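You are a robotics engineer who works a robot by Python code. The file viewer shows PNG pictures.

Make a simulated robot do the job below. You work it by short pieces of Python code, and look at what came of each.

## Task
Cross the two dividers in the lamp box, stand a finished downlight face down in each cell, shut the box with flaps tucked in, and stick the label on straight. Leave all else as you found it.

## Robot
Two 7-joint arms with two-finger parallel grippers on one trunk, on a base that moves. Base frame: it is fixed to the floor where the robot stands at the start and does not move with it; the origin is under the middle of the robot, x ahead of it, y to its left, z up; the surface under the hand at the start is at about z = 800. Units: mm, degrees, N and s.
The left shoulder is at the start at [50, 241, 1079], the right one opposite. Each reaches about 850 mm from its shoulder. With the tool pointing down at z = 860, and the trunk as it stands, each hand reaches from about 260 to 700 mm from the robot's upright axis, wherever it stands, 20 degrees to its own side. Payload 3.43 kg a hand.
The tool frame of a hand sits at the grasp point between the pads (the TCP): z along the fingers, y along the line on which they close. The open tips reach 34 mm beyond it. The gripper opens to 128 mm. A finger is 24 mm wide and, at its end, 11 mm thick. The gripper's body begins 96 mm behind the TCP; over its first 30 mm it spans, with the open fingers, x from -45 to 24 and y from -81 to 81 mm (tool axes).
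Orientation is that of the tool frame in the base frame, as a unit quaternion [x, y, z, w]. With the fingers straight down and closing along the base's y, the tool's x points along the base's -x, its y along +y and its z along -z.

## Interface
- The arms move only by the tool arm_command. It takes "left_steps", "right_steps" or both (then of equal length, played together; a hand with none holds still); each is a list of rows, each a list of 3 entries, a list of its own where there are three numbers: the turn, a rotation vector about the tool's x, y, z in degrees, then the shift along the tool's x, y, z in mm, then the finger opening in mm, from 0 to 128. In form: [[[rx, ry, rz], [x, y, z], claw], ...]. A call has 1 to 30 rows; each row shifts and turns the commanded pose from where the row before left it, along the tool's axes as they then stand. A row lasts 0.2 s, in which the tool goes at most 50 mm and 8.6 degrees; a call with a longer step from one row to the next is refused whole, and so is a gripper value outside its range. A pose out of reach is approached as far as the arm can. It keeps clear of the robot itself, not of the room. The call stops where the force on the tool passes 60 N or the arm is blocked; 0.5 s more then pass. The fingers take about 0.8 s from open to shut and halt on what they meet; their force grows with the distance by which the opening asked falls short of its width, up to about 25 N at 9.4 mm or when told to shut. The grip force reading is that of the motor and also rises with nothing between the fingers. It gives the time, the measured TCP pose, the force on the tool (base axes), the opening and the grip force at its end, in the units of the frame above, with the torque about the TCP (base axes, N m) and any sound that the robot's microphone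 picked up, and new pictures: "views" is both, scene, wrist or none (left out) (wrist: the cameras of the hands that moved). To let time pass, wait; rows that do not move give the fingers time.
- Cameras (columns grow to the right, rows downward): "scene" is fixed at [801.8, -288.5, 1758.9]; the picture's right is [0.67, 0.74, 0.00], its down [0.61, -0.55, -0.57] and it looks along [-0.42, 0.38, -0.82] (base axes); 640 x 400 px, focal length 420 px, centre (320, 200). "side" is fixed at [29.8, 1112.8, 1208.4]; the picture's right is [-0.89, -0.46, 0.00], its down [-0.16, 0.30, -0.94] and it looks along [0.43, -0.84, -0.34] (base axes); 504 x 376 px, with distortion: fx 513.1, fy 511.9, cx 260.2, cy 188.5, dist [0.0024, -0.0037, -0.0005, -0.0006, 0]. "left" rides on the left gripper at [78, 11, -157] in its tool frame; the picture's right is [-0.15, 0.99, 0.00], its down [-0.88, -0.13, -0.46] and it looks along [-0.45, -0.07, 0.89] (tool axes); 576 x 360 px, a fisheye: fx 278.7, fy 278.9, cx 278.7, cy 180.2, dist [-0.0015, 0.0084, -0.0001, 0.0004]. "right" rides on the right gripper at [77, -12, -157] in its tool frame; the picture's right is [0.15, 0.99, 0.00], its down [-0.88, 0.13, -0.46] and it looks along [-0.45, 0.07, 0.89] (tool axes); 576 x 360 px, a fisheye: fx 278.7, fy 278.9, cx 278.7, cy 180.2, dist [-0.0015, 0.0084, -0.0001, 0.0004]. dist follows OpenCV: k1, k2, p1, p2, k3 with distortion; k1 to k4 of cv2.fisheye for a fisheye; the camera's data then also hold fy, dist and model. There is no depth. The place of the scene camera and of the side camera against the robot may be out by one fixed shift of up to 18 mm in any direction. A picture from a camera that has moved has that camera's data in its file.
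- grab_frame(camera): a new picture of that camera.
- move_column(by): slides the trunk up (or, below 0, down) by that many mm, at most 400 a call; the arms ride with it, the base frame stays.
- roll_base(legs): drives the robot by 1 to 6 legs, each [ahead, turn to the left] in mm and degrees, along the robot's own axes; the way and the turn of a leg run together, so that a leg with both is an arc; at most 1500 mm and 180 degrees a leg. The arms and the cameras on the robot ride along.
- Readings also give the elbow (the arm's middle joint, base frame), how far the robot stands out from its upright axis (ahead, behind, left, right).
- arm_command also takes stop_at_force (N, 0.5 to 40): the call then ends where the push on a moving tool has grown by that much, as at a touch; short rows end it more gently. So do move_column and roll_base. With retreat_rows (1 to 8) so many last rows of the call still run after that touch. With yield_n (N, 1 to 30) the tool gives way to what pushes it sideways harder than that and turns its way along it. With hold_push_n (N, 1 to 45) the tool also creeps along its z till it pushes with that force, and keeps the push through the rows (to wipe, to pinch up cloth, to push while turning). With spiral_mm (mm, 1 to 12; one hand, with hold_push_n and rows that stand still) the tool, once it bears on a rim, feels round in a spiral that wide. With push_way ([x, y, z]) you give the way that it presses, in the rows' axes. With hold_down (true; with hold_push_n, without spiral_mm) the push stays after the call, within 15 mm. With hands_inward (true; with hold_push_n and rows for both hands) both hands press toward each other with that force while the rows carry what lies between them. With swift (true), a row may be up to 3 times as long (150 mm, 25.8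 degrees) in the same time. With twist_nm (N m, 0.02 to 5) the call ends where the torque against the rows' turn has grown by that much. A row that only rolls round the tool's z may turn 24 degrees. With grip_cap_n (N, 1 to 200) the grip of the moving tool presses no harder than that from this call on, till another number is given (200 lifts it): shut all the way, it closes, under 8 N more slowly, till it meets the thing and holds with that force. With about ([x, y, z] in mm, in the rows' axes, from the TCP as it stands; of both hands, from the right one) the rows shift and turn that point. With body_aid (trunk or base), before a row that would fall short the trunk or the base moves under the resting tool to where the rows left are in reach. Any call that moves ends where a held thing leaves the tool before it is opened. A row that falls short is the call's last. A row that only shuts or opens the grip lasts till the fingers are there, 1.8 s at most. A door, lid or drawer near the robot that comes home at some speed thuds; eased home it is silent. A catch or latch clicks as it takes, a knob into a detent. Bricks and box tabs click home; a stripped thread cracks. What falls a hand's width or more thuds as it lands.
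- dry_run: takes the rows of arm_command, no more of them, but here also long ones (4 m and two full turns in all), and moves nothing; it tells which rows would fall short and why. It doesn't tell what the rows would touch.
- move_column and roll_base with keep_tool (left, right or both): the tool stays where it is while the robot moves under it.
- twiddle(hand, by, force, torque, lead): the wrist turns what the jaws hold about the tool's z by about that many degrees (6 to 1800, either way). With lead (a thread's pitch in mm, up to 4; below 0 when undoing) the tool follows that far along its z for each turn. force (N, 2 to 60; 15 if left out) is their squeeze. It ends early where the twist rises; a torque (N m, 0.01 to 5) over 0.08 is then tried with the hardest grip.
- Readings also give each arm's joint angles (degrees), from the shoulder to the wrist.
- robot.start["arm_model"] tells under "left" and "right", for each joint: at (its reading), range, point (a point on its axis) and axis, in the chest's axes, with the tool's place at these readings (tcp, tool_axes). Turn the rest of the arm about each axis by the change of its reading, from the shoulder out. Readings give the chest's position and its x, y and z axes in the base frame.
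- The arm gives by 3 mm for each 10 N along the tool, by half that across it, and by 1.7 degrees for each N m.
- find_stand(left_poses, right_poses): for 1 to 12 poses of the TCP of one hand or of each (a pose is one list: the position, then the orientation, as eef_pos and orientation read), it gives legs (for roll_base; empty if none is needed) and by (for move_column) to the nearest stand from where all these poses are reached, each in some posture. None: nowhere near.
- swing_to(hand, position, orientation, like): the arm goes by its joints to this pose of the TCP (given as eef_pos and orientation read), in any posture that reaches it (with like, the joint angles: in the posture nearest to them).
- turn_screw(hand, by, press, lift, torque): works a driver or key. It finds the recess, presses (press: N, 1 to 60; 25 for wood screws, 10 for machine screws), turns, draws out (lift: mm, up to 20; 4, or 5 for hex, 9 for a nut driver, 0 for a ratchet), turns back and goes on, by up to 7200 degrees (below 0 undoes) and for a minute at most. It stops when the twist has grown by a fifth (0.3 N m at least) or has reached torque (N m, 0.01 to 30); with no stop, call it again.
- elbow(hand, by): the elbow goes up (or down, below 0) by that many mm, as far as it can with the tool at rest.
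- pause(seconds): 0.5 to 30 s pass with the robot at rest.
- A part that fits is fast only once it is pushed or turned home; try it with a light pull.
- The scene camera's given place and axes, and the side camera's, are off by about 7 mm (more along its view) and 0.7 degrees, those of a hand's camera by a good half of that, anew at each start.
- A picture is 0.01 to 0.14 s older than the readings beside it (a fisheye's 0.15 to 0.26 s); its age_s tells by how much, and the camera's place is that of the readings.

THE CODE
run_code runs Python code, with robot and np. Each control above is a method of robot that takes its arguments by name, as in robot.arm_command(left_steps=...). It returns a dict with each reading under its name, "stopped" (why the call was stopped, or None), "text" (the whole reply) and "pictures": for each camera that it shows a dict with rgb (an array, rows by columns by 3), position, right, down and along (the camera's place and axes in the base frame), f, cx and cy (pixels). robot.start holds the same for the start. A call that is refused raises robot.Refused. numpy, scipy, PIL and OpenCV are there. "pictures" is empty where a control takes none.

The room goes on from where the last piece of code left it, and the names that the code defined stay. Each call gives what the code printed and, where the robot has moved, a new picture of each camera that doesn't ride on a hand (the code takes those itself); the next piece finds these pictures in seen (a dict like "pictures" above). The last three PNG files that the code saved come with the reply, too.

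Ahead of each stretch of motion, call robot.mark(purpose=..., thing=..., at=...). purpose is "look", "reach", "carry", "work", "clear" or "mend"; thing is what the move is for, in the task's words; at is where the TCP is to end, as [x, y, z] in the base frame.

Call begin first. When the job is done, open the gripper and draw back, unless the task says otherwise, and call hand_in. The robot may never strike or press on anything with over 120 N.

Request:
begin()

```text
The code runs in /workdir/runs/start0.
t: 0.0
left_eef_pos: [435.0, 462.0, 1052.3]
left_orientation: [-0.001, 1.0, 0.0, 0.0]
left_force: [0.3, 0.4, -0.1]
left_moment: [0.01, 0.02, -0.02]
left_width: 128.1
left_finger_force: 0.2
left_joint angles: [-24.7, 123.6, 33.1, 80.8, 119.4, -98.1, 9.7]
left_elbow: [140.0, 492.9, 1235.6]
right_eef_pos: [303.8, 19.6, 1033.6]
right_orientation: [0.001, 1.0, 0.0, -0.001]
right_force: [-0.4, -0.3, -0.2]
right_moment: [0.03, 0.01, 0.0]
right_width: 127.7
right_finger_force: 0.2
right_joint angles: [101.6, 5.2, -64.5, 102.8, 108.5, -112.5, 104.0]
right_elbow: [351.4, -250.6, 1148.4]
trunk travel left (down, up): [-250.0, 151.0]
robot x, y, heading: [0.0, 0.8, -0.1]
stands out: [480.0, 280.0, 561.0, 314.0]
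chest position: [1.4, 0.2, 1078.6]
chest axes: [[1.0, 0.0, 0.0], [0.0, 1.0, 0.0], [0.0, 0.0, 1.0]]
at 0 s; pictures: scene, side
```

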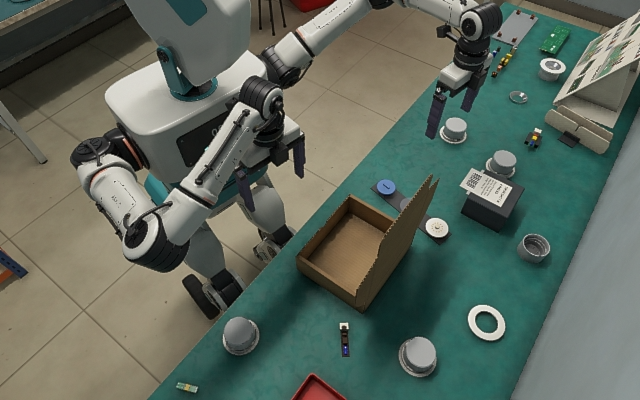

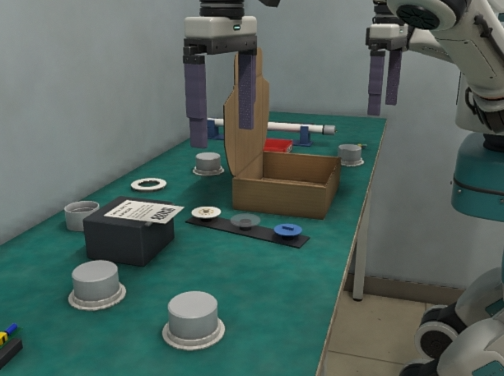

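```python
import cv2, os, json
from PIL import Image
print(os.getcwd())
print(robot.start.keys())
P={}
for c in ['scene','side','left','right']:
    r=robot.grab_frame(camera=c)
    p=r['pictures'][c]; P[c]=p
    print(c,{k:(v if k!='rgb' else v.shape) for k,v in p.items()})
def save(p,name,scale=2,crop=None):
    im=p['rgb'] if isinstance(p,dict) else p
    im=np.asarray(im).astype(np.uint8)
    if crop: im=im[crop[1]:crop[3],crop[0]:crop[2]]
    Image.fromarray(cv2.resize(im,None,fx=scale,fy=scale,interpolation=cv2.INTER_CUBIC)).save(name)
save(P['scene'],'scene.png',2.5);save(P['left'],'left.png',2.5);save(P['right'],'right.png',2.5)
print(robot.start['arm_model'])
```

```text
/workdir/runs/start0
dict_keys(['stopped', 'text', 't', 'left_eef_pos', 'left_orientation', 'left_force', 'left_moment', 'left_width', 'left_finger_force', 'left_joint angles', 'left_elbow', 'right_eef_pos', 'right_orientation', 'right_force', 'right_moment', 'right_width', 'right_finger_force', 'right_joint angles', 'right_elbow', 'trunk travel left (down, up)', 'robot x, y, heading', 'stands out', 'chest position', 'chest axes', 'pictures', 'arm_model'])
scene {'position': array([ 801.8, -288.5, 1758.9]), 'right': array([0.673 , 0.7397, 0.    ]), 'down': array([ 0.6096, -0.5547, -0.5663]), 'along': array([-0.4189,  0.3811, -0.8242]), 'f': 420.5, 'cx': 320.0, 'cy': 200.0, 'age_s': 0.044, 'rgb': (400, 640, 3)}
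side {'position': array([  29.8, 1112.8, 1208.4]), 'right': array([-0.8882, -0.4595,  0.    ]), 'down': array([-0.1565,  0.3025, -0.9402]), 'along': array([ 0.432 , -0.8351, -0.3405]), 'f': 513.1, 'cx': 260.2, 'cy': 188.5, 'fy': 511.9, 'dist': array([ 0.0024, -0.0037, -0.0005, -0.0006,  0.    ]), 'model': 'radial', 'age_s': 0.028, 'rgb': (376, 504, 3)}
left {'position': array([ 358.6,  471.7, 1208.1]), 'right': array([1.445e-01, 9.895e-01, 9.000e-04]), 'down': array([ 0.881 , -0.1291,  0.4551]), 'along': array([ 0.4505, -0.065 , -0.8904]), 'f': 278.7, 'cx': 278.7, 'cy': 180.2, 'fy': 278.9, 'dist': array([-0.0015,  0.0084, -0.0001,  0.0004]), 'model': 'fisheye', 'age_s': 0.218, 'rgb': (360, 576, 3)}
right {'position': array([ 225.2,   10.1, 1191.1]), 'right': array([-0.1452,  0.9894, -0.0012]), 'down': array([0.881 , 0.1298, 0.4549]), 'along': array([ 0.4502,  0.0651, -0.8905]), 'f': 278.7, 'cx': 278.7, 'cy': 180.2, 'fy': 278.9, 'dist': array([-0.0015,  0.0084, -0.0001,  0.0004]), 'model': 'fisheye', 'age_s': 0.196, 'rgb': (360, 576, 3)}
{'left': {'at': [-24.72, 123.56, 33.08, 80.85, 119.38, -98.14, 9.69], 'range': [[-66.0, 170.0], [-23.0, 147.0], [-147.0, 147.0], [2.0, 144.0], [-164.0, 164.0], [-115.0, 115.0], [-172.0, 172.0]], 'point': [[50.0, 176.7, 0.0], [50.0, 241.1, 0.0], [71.5, 318.6, 46.7], [140.7, 493.4, 156.9], [235.9, 495.0, 180.3], [435.0, 461.2, 209.2], [435.0, 461.2, 154.2]], 'axis': [[0.0, -1.0, 0.0], [0.9084, 0.0, -0.4181], [-0.2312, -0.8333, -0.5022], [0.2039, 0.4632, -0.8625], [-0.976, 0.1654, -0.1419], [-0.1671, -0.9859, -0.0003], [-0.0004, -0.0002, 1.0]], 'slides': [False, False, False, False, False, False, False], 'tcp': [435.1, 461.3, -26.8], 'tool_axes': [[-1.0, -0.0012, -0.0004], [-0.0012, 1.0, 0.0002], [0.0004, 0.0002, -1.0]]}, 'right': {'at': [101.59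, 5.2, -64.48, 102.83, 108.47, -112.51, 104.02], 'range': [[-66.0, 170.0], [-23.0, 147.0], [-147.0, 147.0], [2.0, 144.0], [-164.0, 164.0], [-115.0, 115.0], [-172.0, 172.0]], 'point': [[50.0, -176.8, 0.0], [50.0, -241.2, 0.0], [140.7, -249.6, 18.6], [352.3, -251.3, 70.8], [349.9, -163.0, 113.4], [304.4, 19.9, 191.6], [304.4, 19.9, 136.6]], 'axis': [[0.0, -1.0, 0.0], [0.201, 0.0, -0.9796], [0.9756, -0.0906, 0.2001], [-0.2196, -0.429, 0.8762], [-0.2229, 0.8964, 0.3831], [0.9704, 0.2413, -0.0001], [-0.0002, 0.0002, -1.0]], 'slides': [False, False, False, False, False, False, False], 'tcp': [304.4, 19.9, -44.4], 'tool_axes': [[-1.0, 0.001, 0.0002], [0.001, 1.0, 0.0002], [-0.0002, 0.0002, -1.0]]}}
at 0 s; pictures: scene.png, left.png, right.png
```

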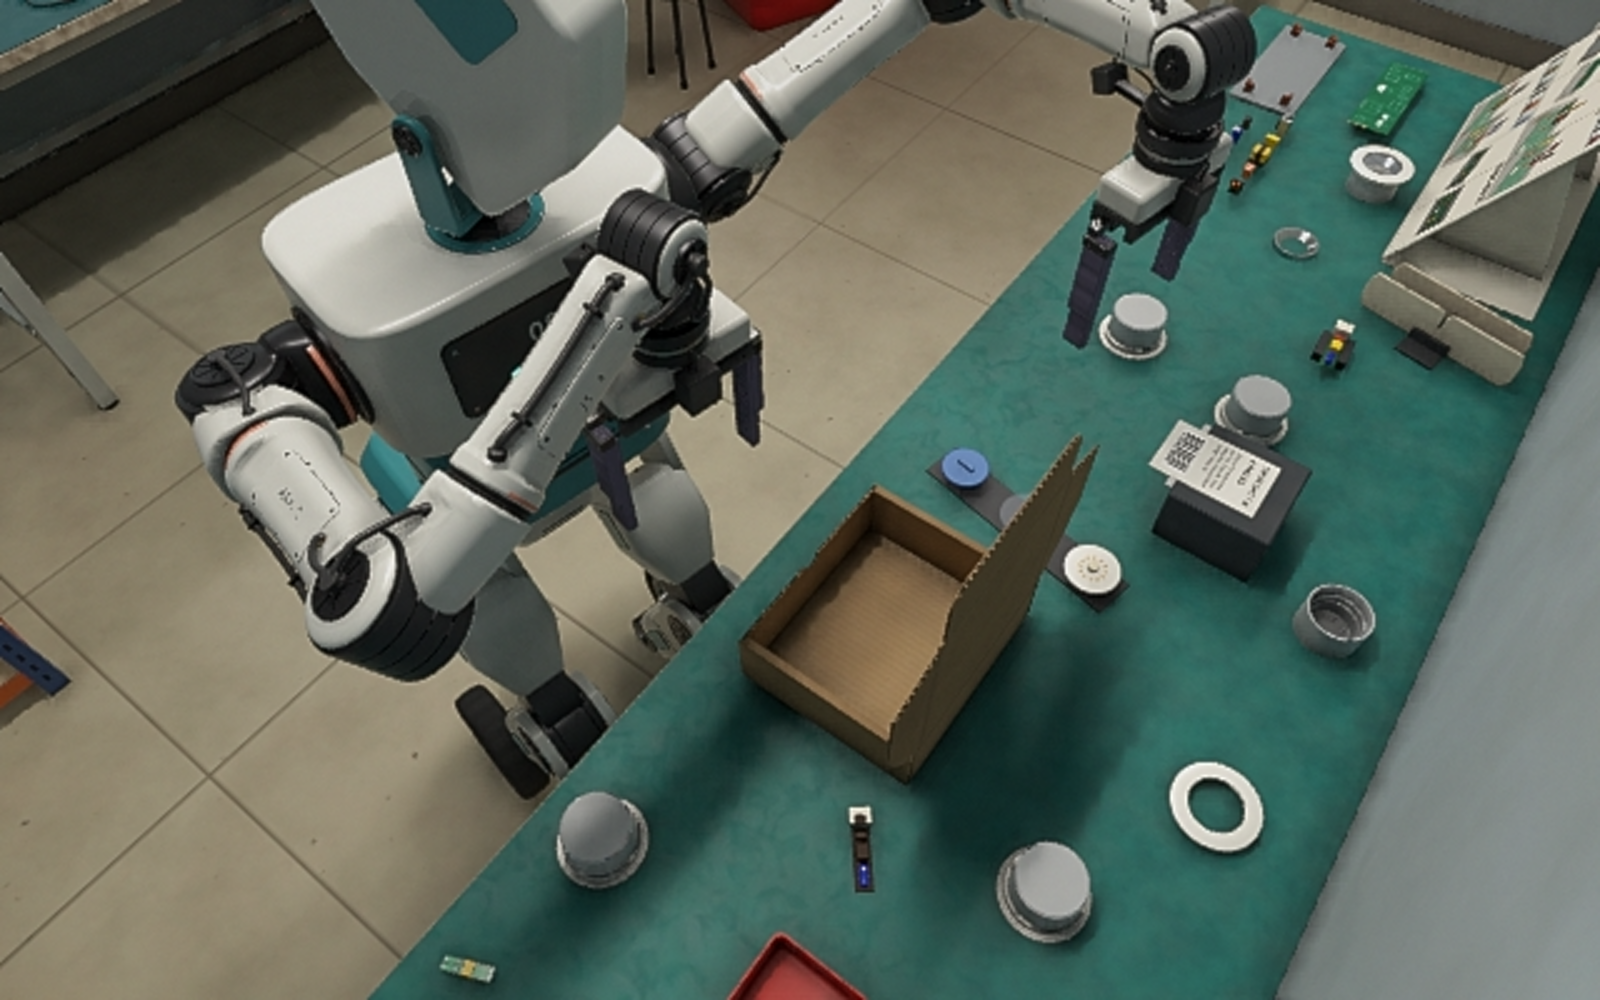

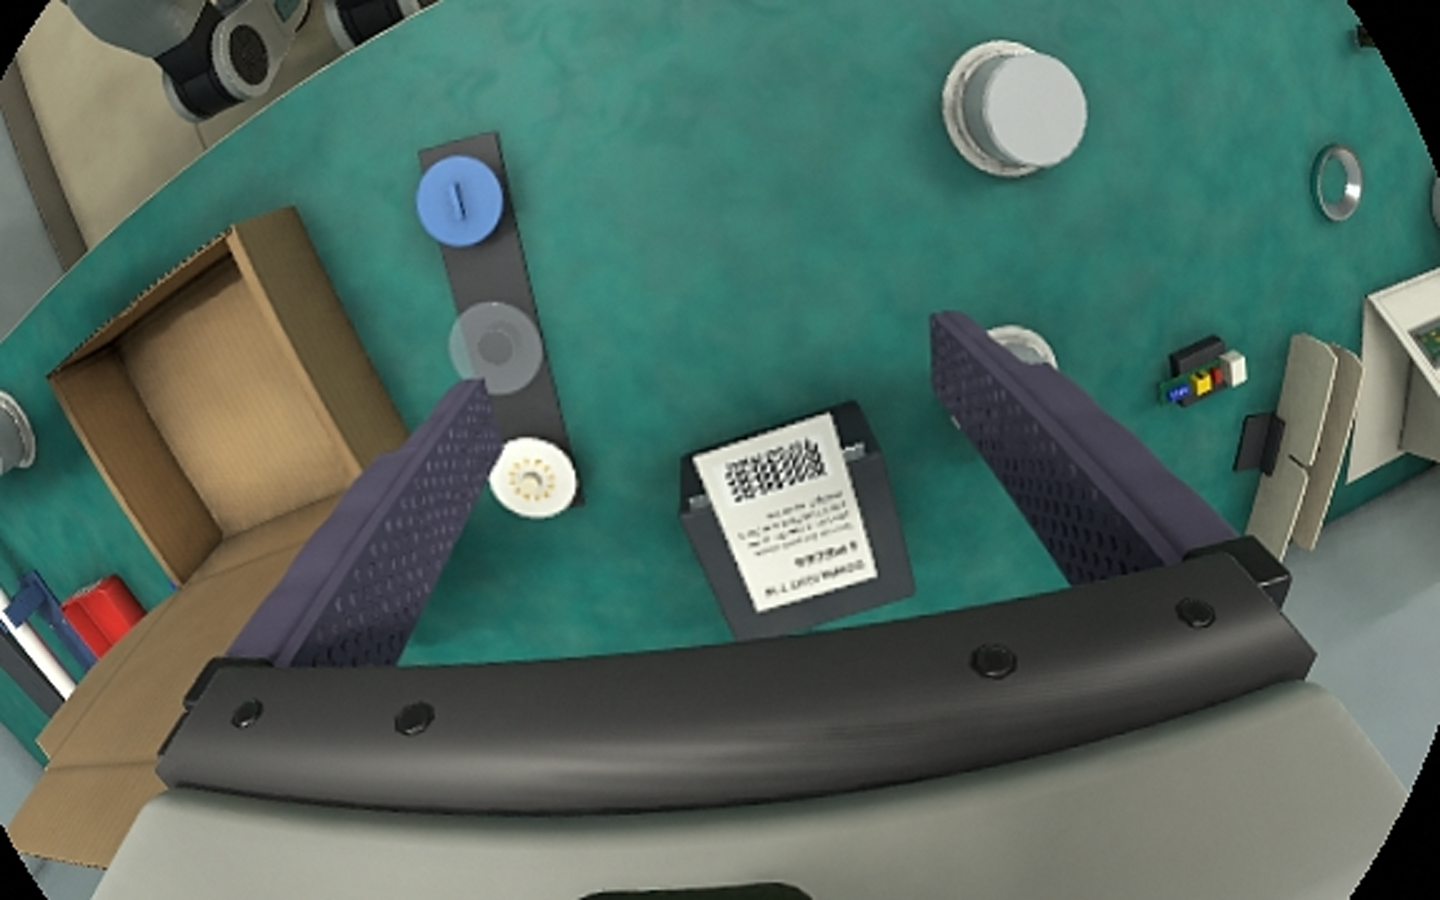

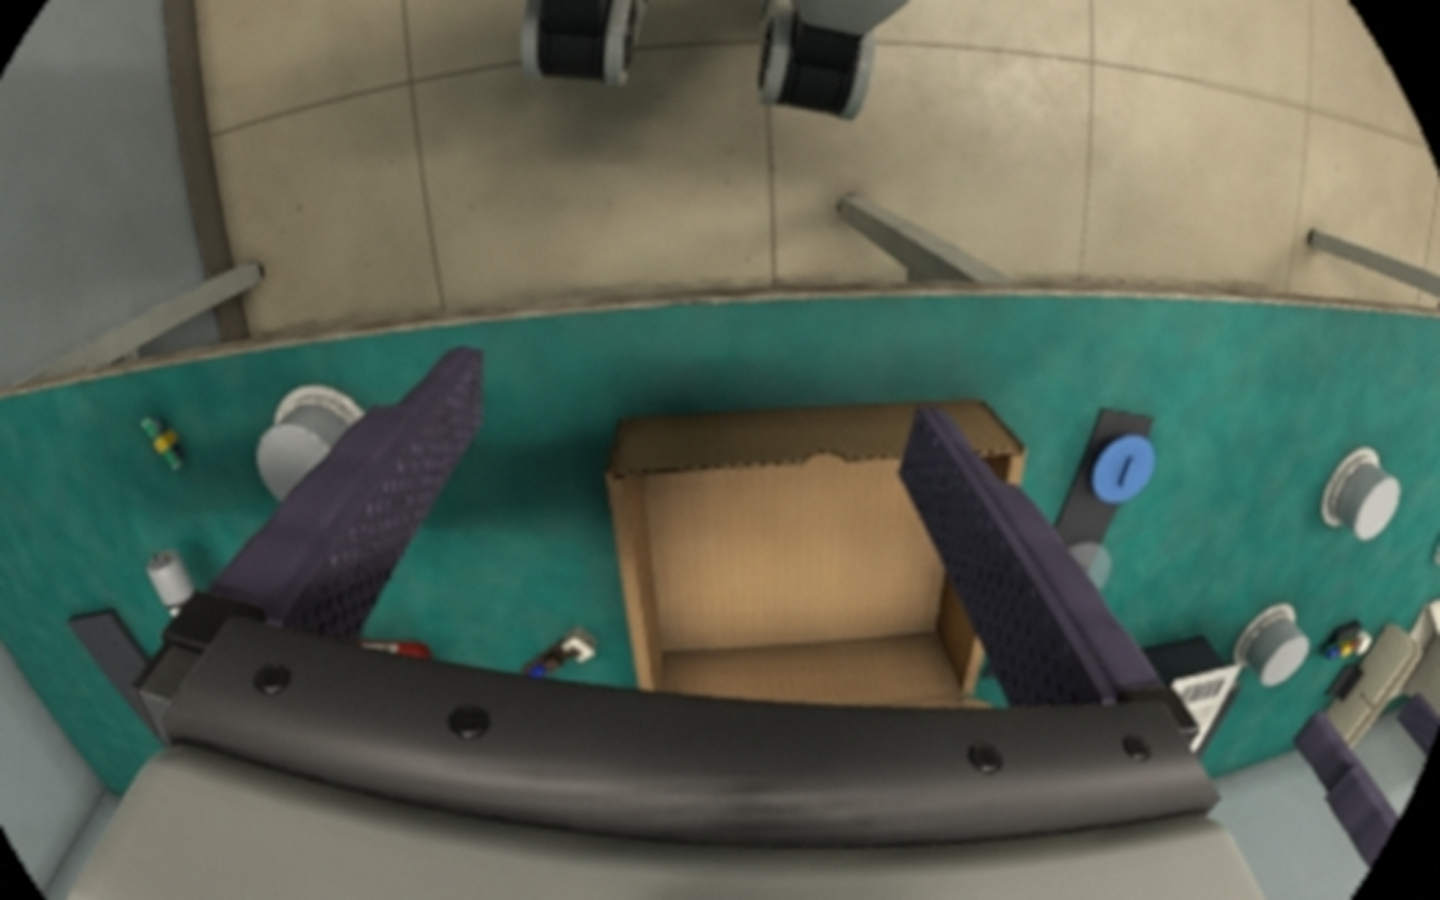

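```python
from scipy.spatial.transform import Rotation as Rot
from scipy.optimize import least_squares
def camR(p): return np.array([p['right'],p['down'],p['along']],float)
def ray(p,u,v):
    fx=p['f']; fy=p.get('fy',fx)
    x=(u-p['cx'])/fx; y=(v-p['cy'])/fy
    m=p.get('model')
    if m=='fisheye':
        k=p['dist']; td=np.hypot(x,y); t=td
        for i in range(10):
            t=td/(1+k[0]*t**2+k[1]*t**4+k[2]*t**6+k[3]*t**8)
        s=np.sin(t)/td if td>1e-9 else 1
        d=np.array([x*s,y*s,np.cos(t)])
    else:
        d=np.array([x,y,1.]); d/=np.linalg.norm(d)
    d=camR(p).T@d
    return np.array(p['position'],float),d/np.linalg.norm(d)
def proj(p,X):
    X=np.asarray(X,float); q=(X-p['position'])@camR(p).T
    fx=p['f']; fy=p.get('fy',fx)
    if p.get('model')=='fisheye':
        r=np.hypot(q[...,0],q[...,1]); t=np.arctan2(r,q[...,2]); k=p['dist']
        td=t*(1+k[0]*t**2+k[1]*t**4+k[2]*t**6+k[3]*t**8)
        s=td/np.maximum(r,1e-9)
        return np.stack([q[...,0]*s*fx+p['cx'],q[...,1]*s*fy+p['cy']],-1)
    return np.stack([q[...,0]/q[...,2]*fx+p['cx'],q[...,1]/q[...,2]*fy+p['cy']],-1)
def onz(p,u,v,z):
    o,d=ray(p,u,v); return o+d*(z-o[2])/d[2]
def tri(*obs):
    A=np.zeros((3,3));b=np.zeros(3);rs=[]
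    for p,u,v in obs:
        o,d=ray(p,u,v);M=np.eye(3)-np.outer(d,d);A+=M;b+=M@o;rs.append((o,M))
    X=np.linalg.solve(A,b)
    return X.round(1),[round(float(np.linalg.norm(M@(X-o))),1) for o,M in rs]
def zoom(p,name,crop,scale=6,pts=None,step=10,lines=None):
    im=np.asarray(p['rgb']).astype(np.uint8)[crop[1]:crop[3],crop[0]:crop[2]]
    im=cv2.resize(im,None,fx=scale,fy=scale,interpolation=cv2.INTER_CUBIC).copy()
    f=lambda u,v:(int(round((u-crop[0]+.5)*scale-.5)),int(round((v-crop[1]+.5)*scale-.5)))
    for u in range((crop[0]//step+1)*step,crop[2],step):
        x,_=f(u,0); cv2.line(im,(x,0),(x,8),(255,255,0),1); cv2.putText(im,str(u),(x-12,20),0,.4,(255,255,0),1)
    for v in range((crop[1]//step+1)*step,crop[3],step):
        _,y=f(0,v); cv2.line(im,(0,y),(8,y),(255,255,0),1); cv2.putText(im,str(v),(10,y+4),0,.4,(255,255,0),1)
    if pts is not None:
        for X in pts:
            u,v=proj(p,X); cv2.circle(im,f(u,v),3,(255,0,0),1)
    if lines is not None:
        for L in lines:
            L=np.array(L,float)
            for a,b in zip(L[:-1],L[1:]):
                q=proj(p,np.linspace(a,b,12))
                for i in range(11): cv2.line(im,f(*q[i]),f(*q[i+1]),(255,0,0),1)
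    if name: Image.fromarray(im).save(name)
    return im
def avg(cam,n=6):
    ps=[robot.grab_frame(camera=cam)['pictures'][cam] for i in range(n)]
    p=dict(ps[-1]); p['rgb']=np.mean([np.asarray(q['rgb'],float) for q in ps],0).round().astype(np.uint8); return p
for c in ['scene','side','left','right']: P[c]=avg(c)
P0=dict(P)
zoom(P['scene'],'a.png',(510,20,640,170),8)
zoom(P['left'],'b.png',(450,100,576,240),8)
zoom(P['side'],'c.png',(60,30,380,290),4,step=20)
```

```text
at 0 s; pictures: a.png, b.png, c.png
```

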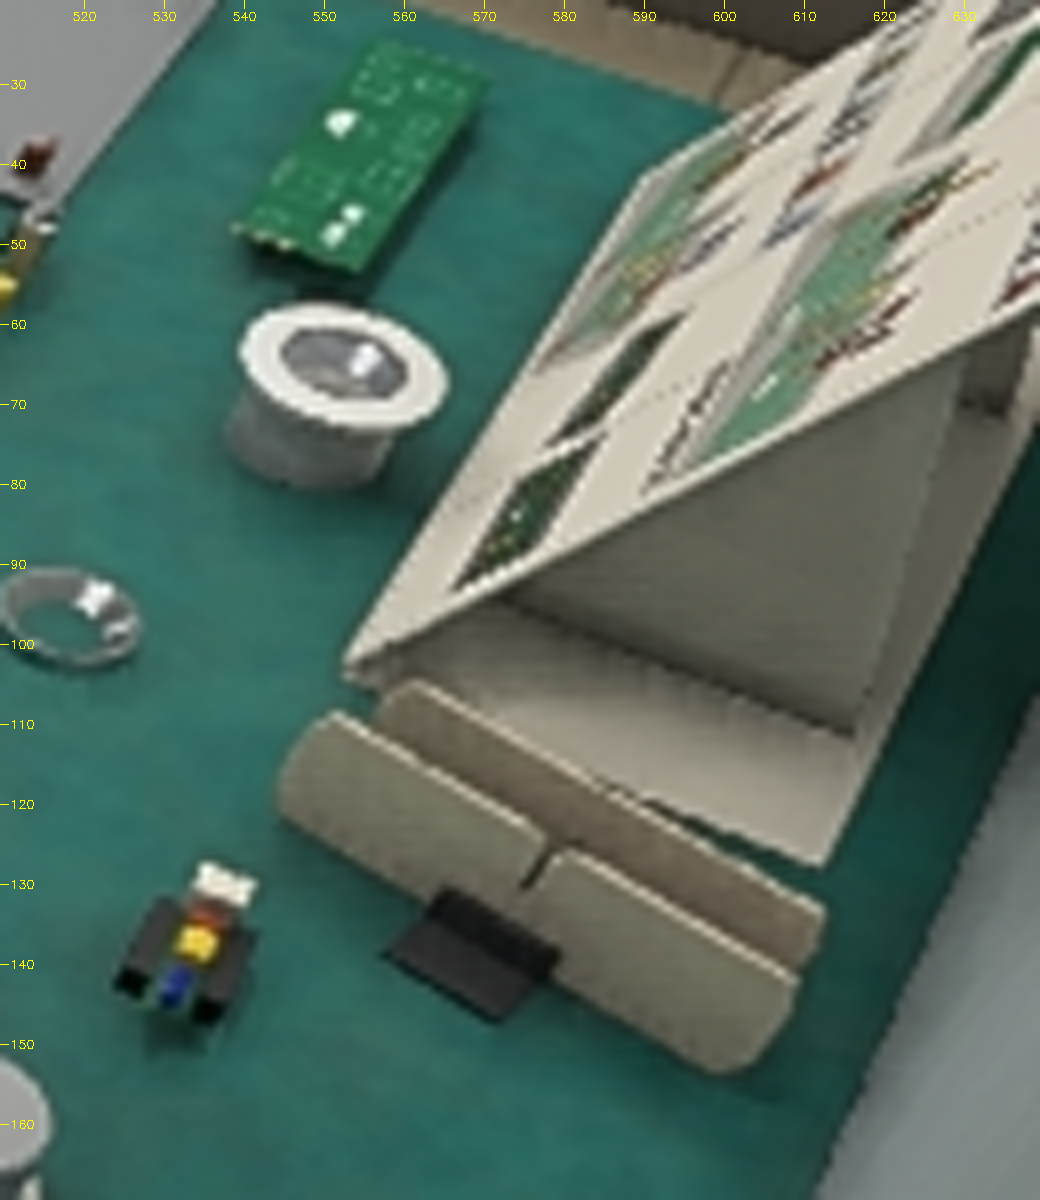

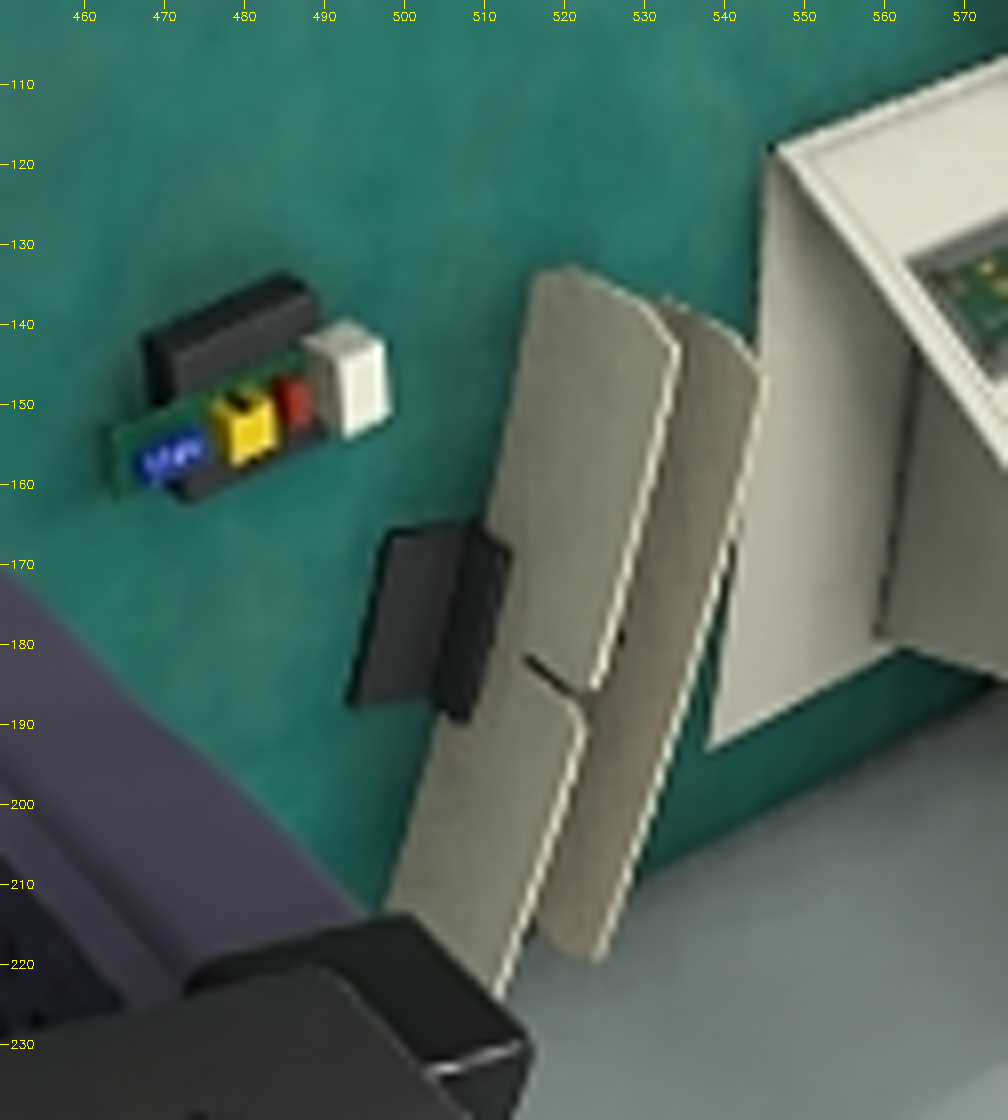

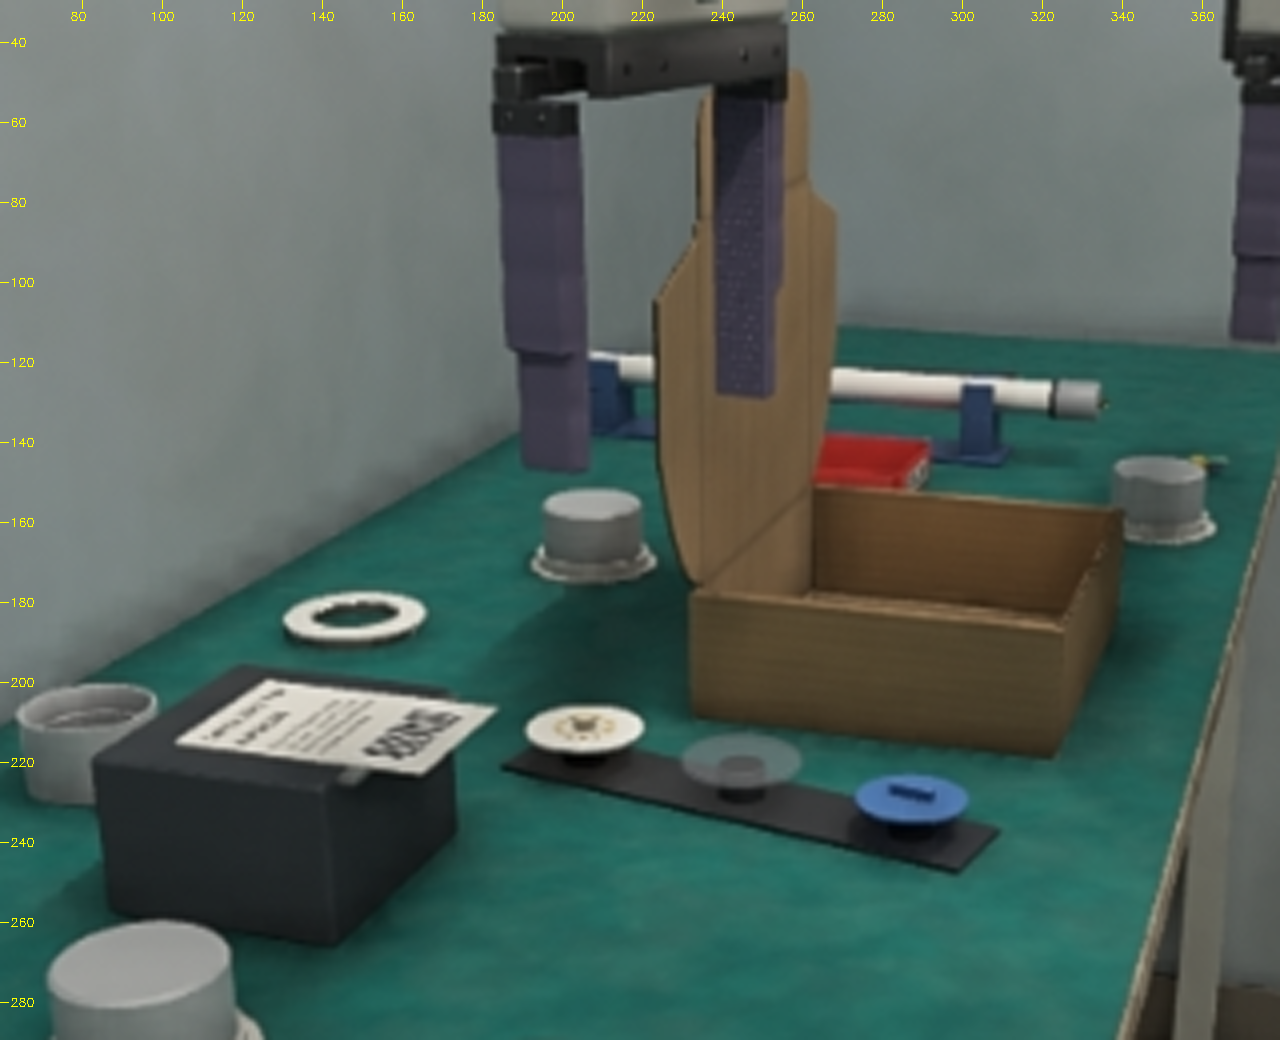

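```python
zoom(P['scene'],'a.png',(285,160,455,325),7)
zoom(P['left'],'b.png',(0,70,180,360),4)
zoom(P['right'],'c.png',(230,145,430,300),6)
```

```text
at 0 s; pictures: a.png, b.png, c.png
```

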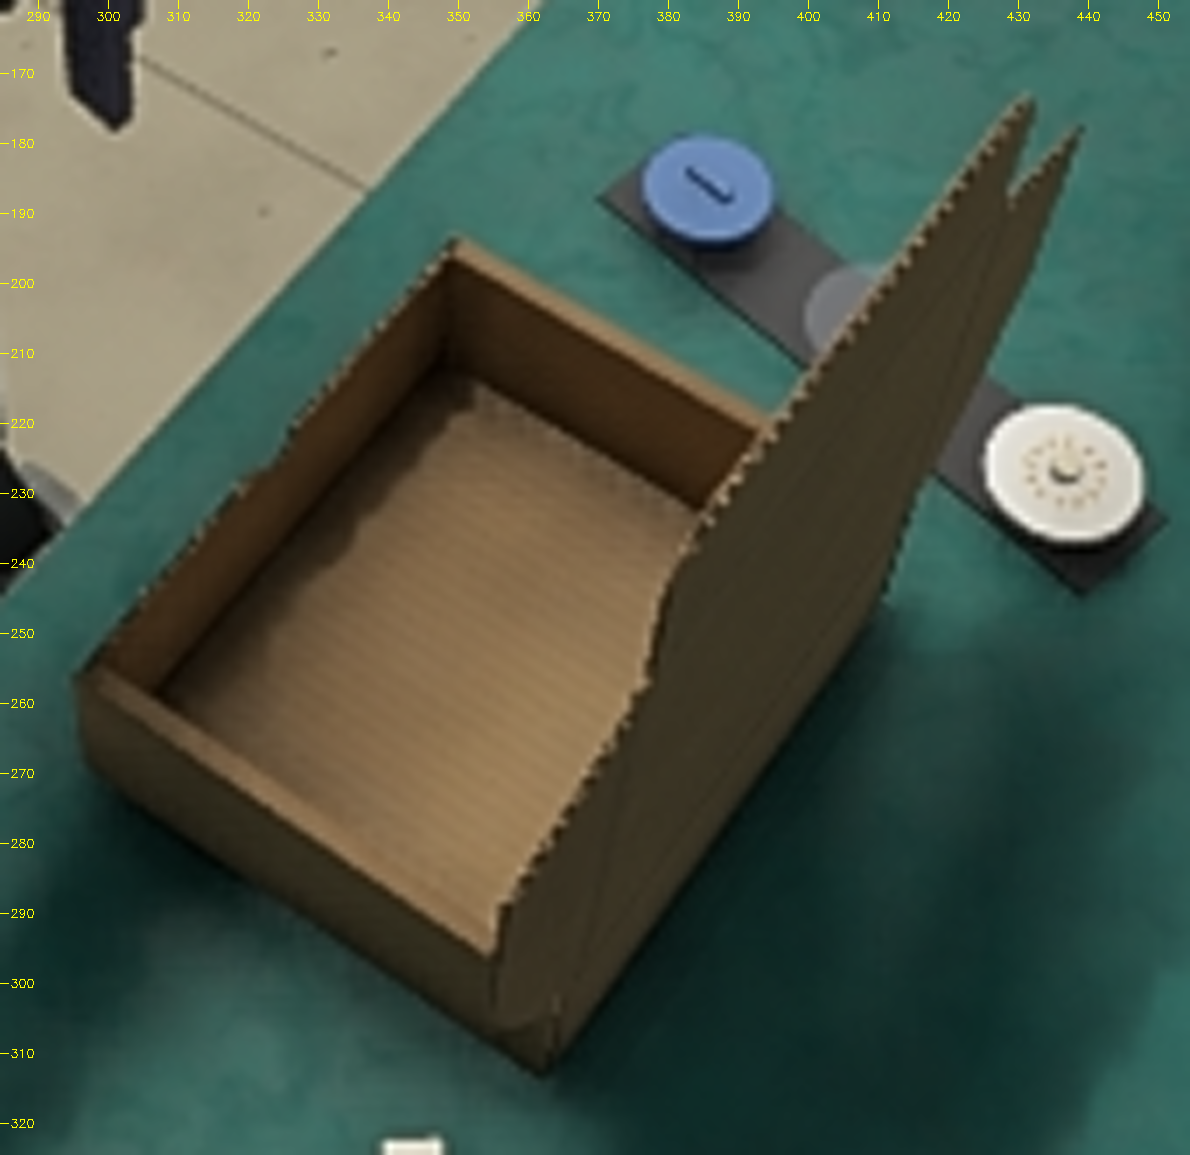

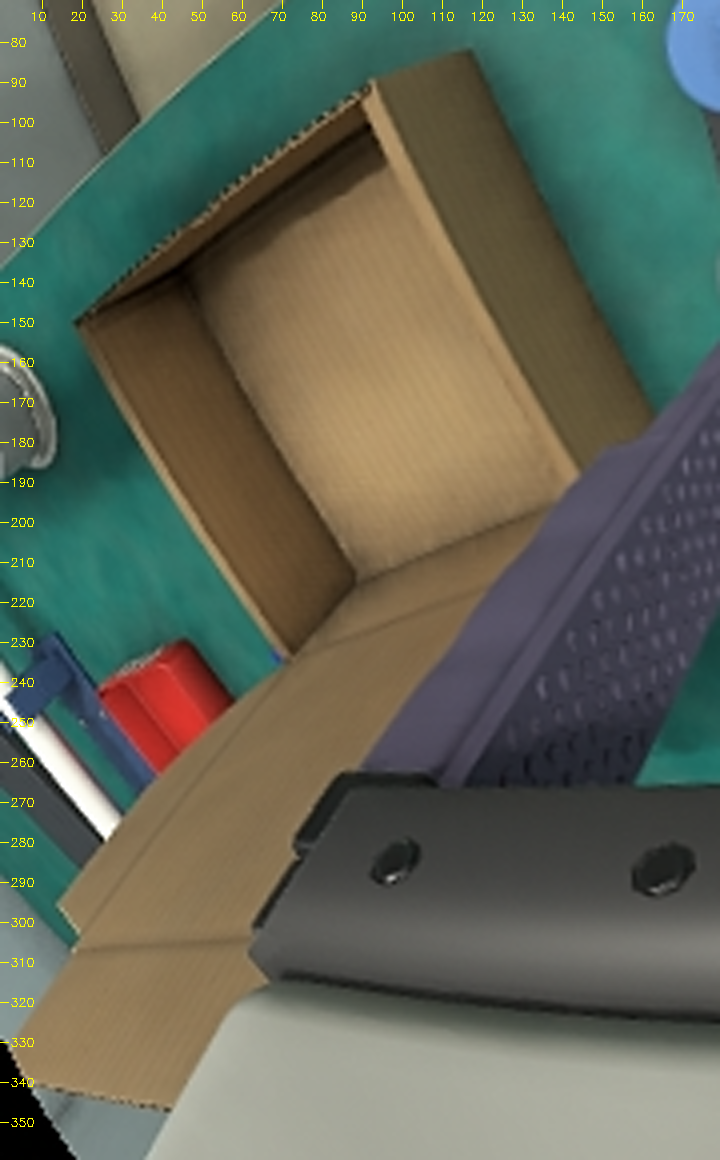

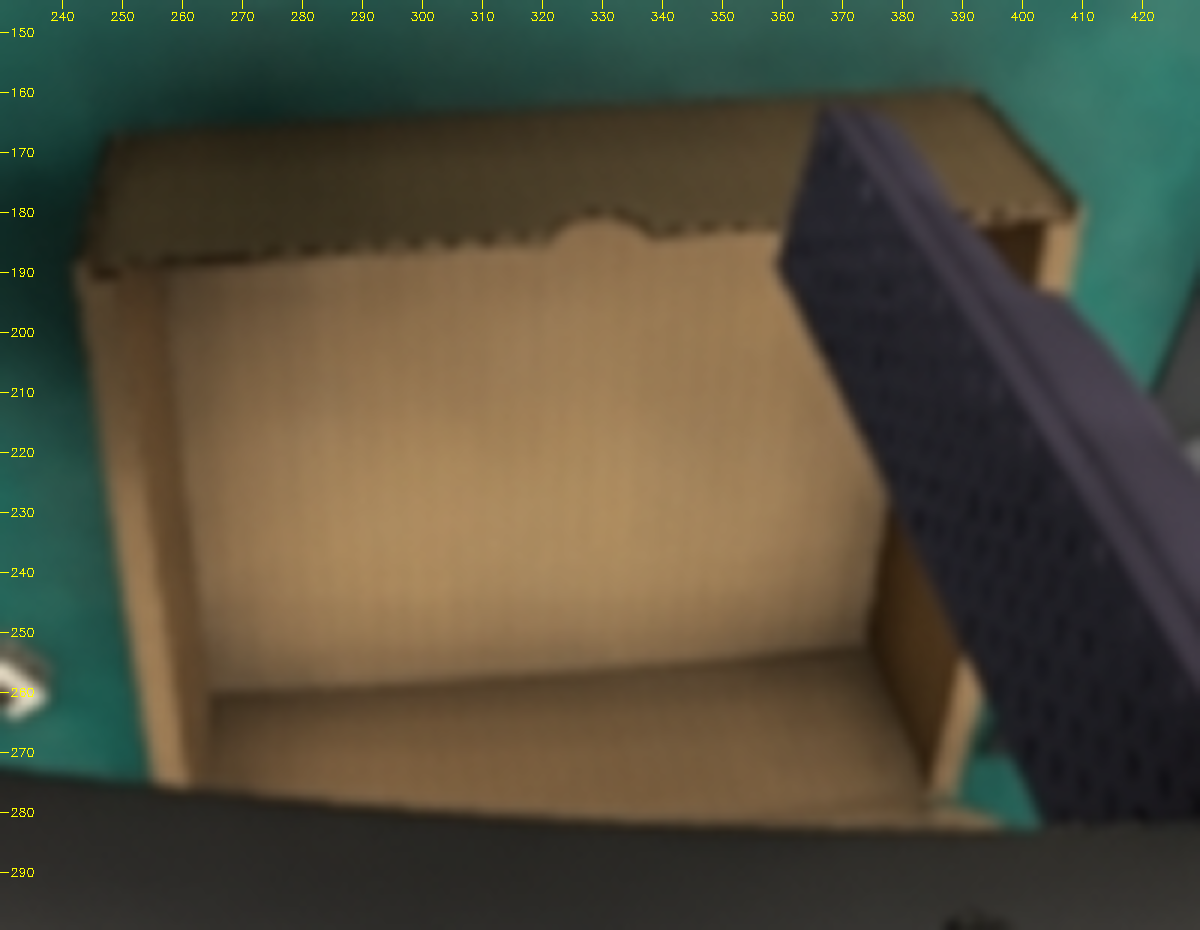

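```python
zoom(P['scene'],'a.png',(410,80,560,270),7)
zoom(P['left'],'b.png',(155,40,385,270),5)
zoom(P['right'],'c.png',(410,150,576,320),6)
```

```text
at 0 s; pictures: a.png, b.png, c.png
```

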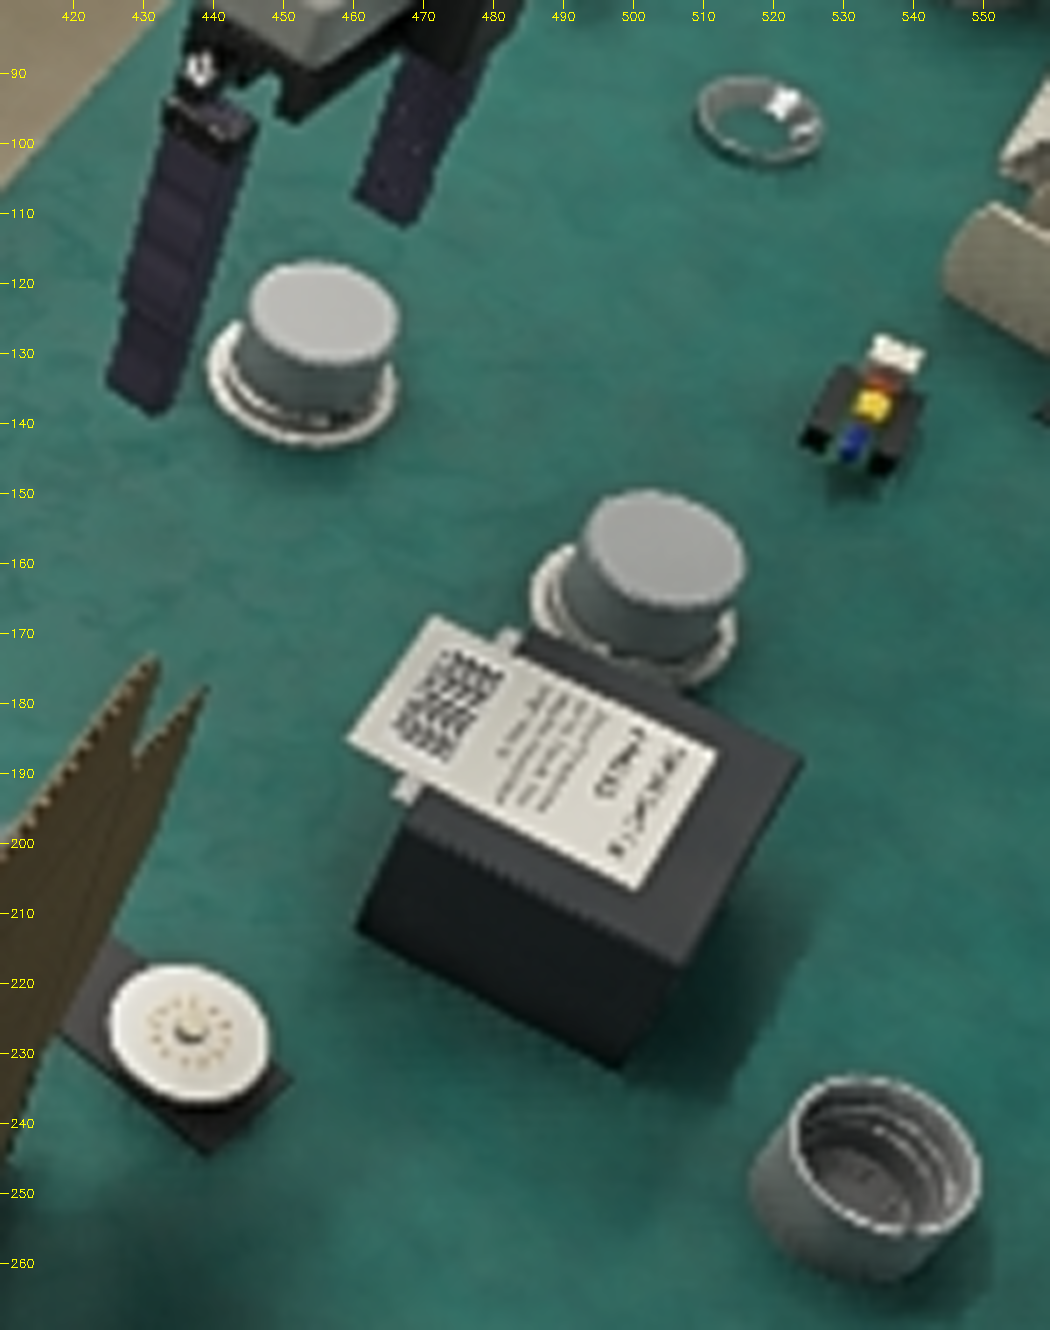

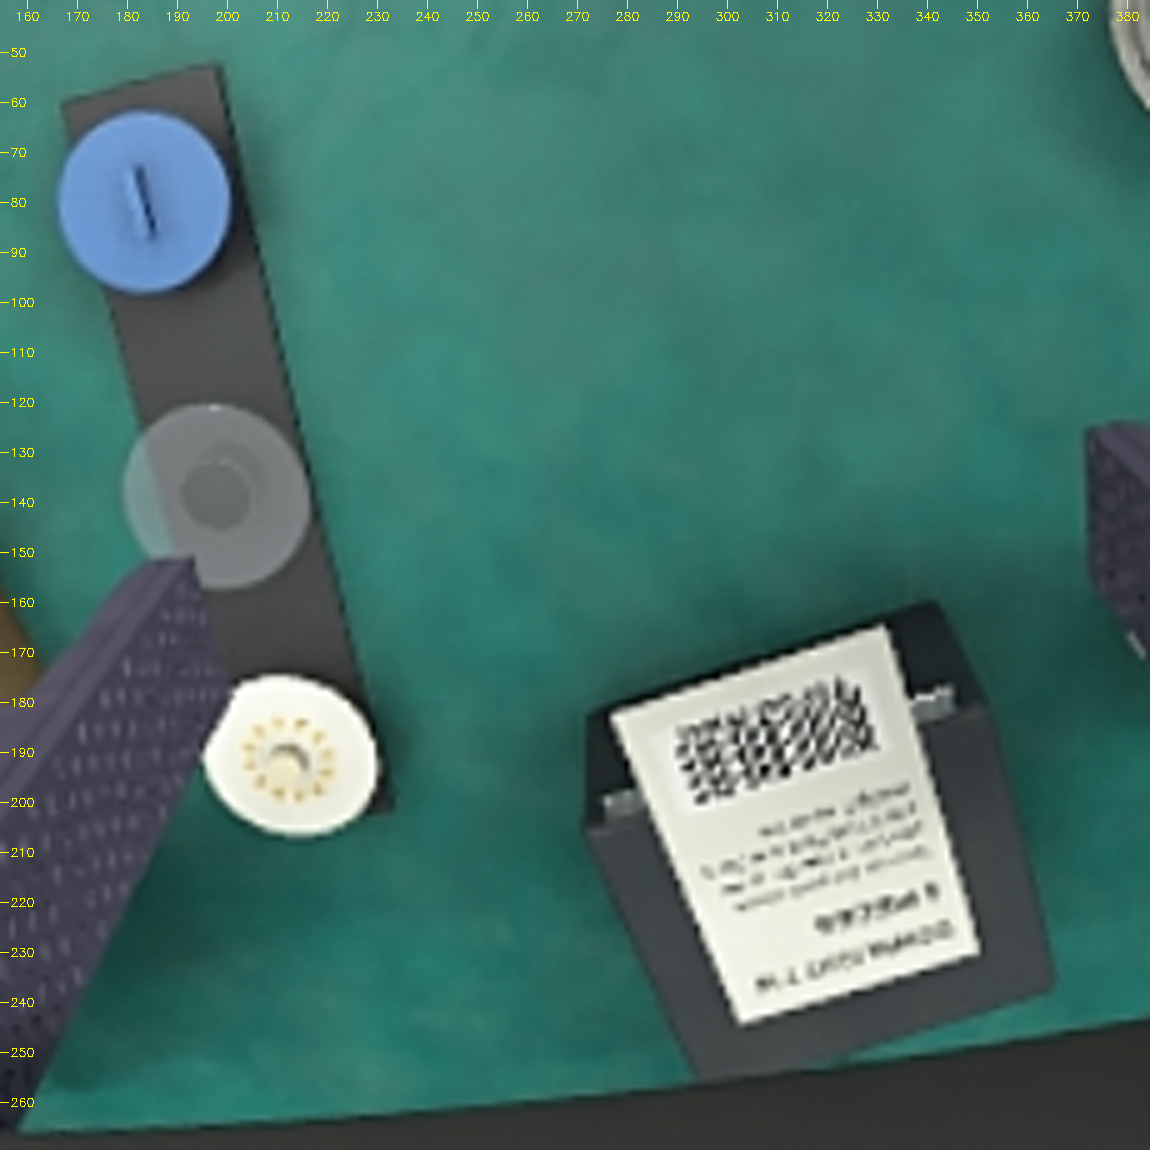

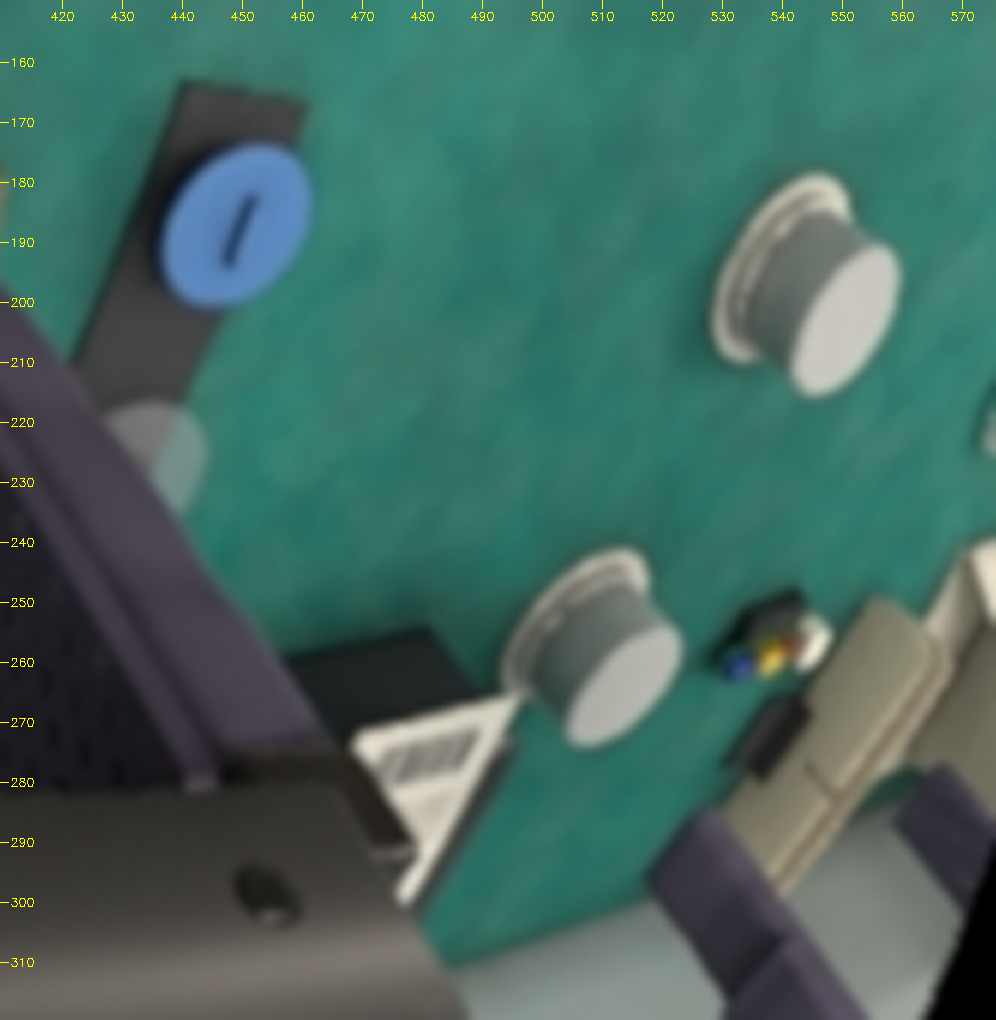

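```python
zoom(P['side'],'a.png',(0,240,240,376),6)
zoom(P['side'],'b.png',(300,0,440,180),6)
zoom(P['scene'],'c.png',(170,130,520,400),4,step=20)
```

```text
at 0 s; pictures: a.png, b.png, c.png
```

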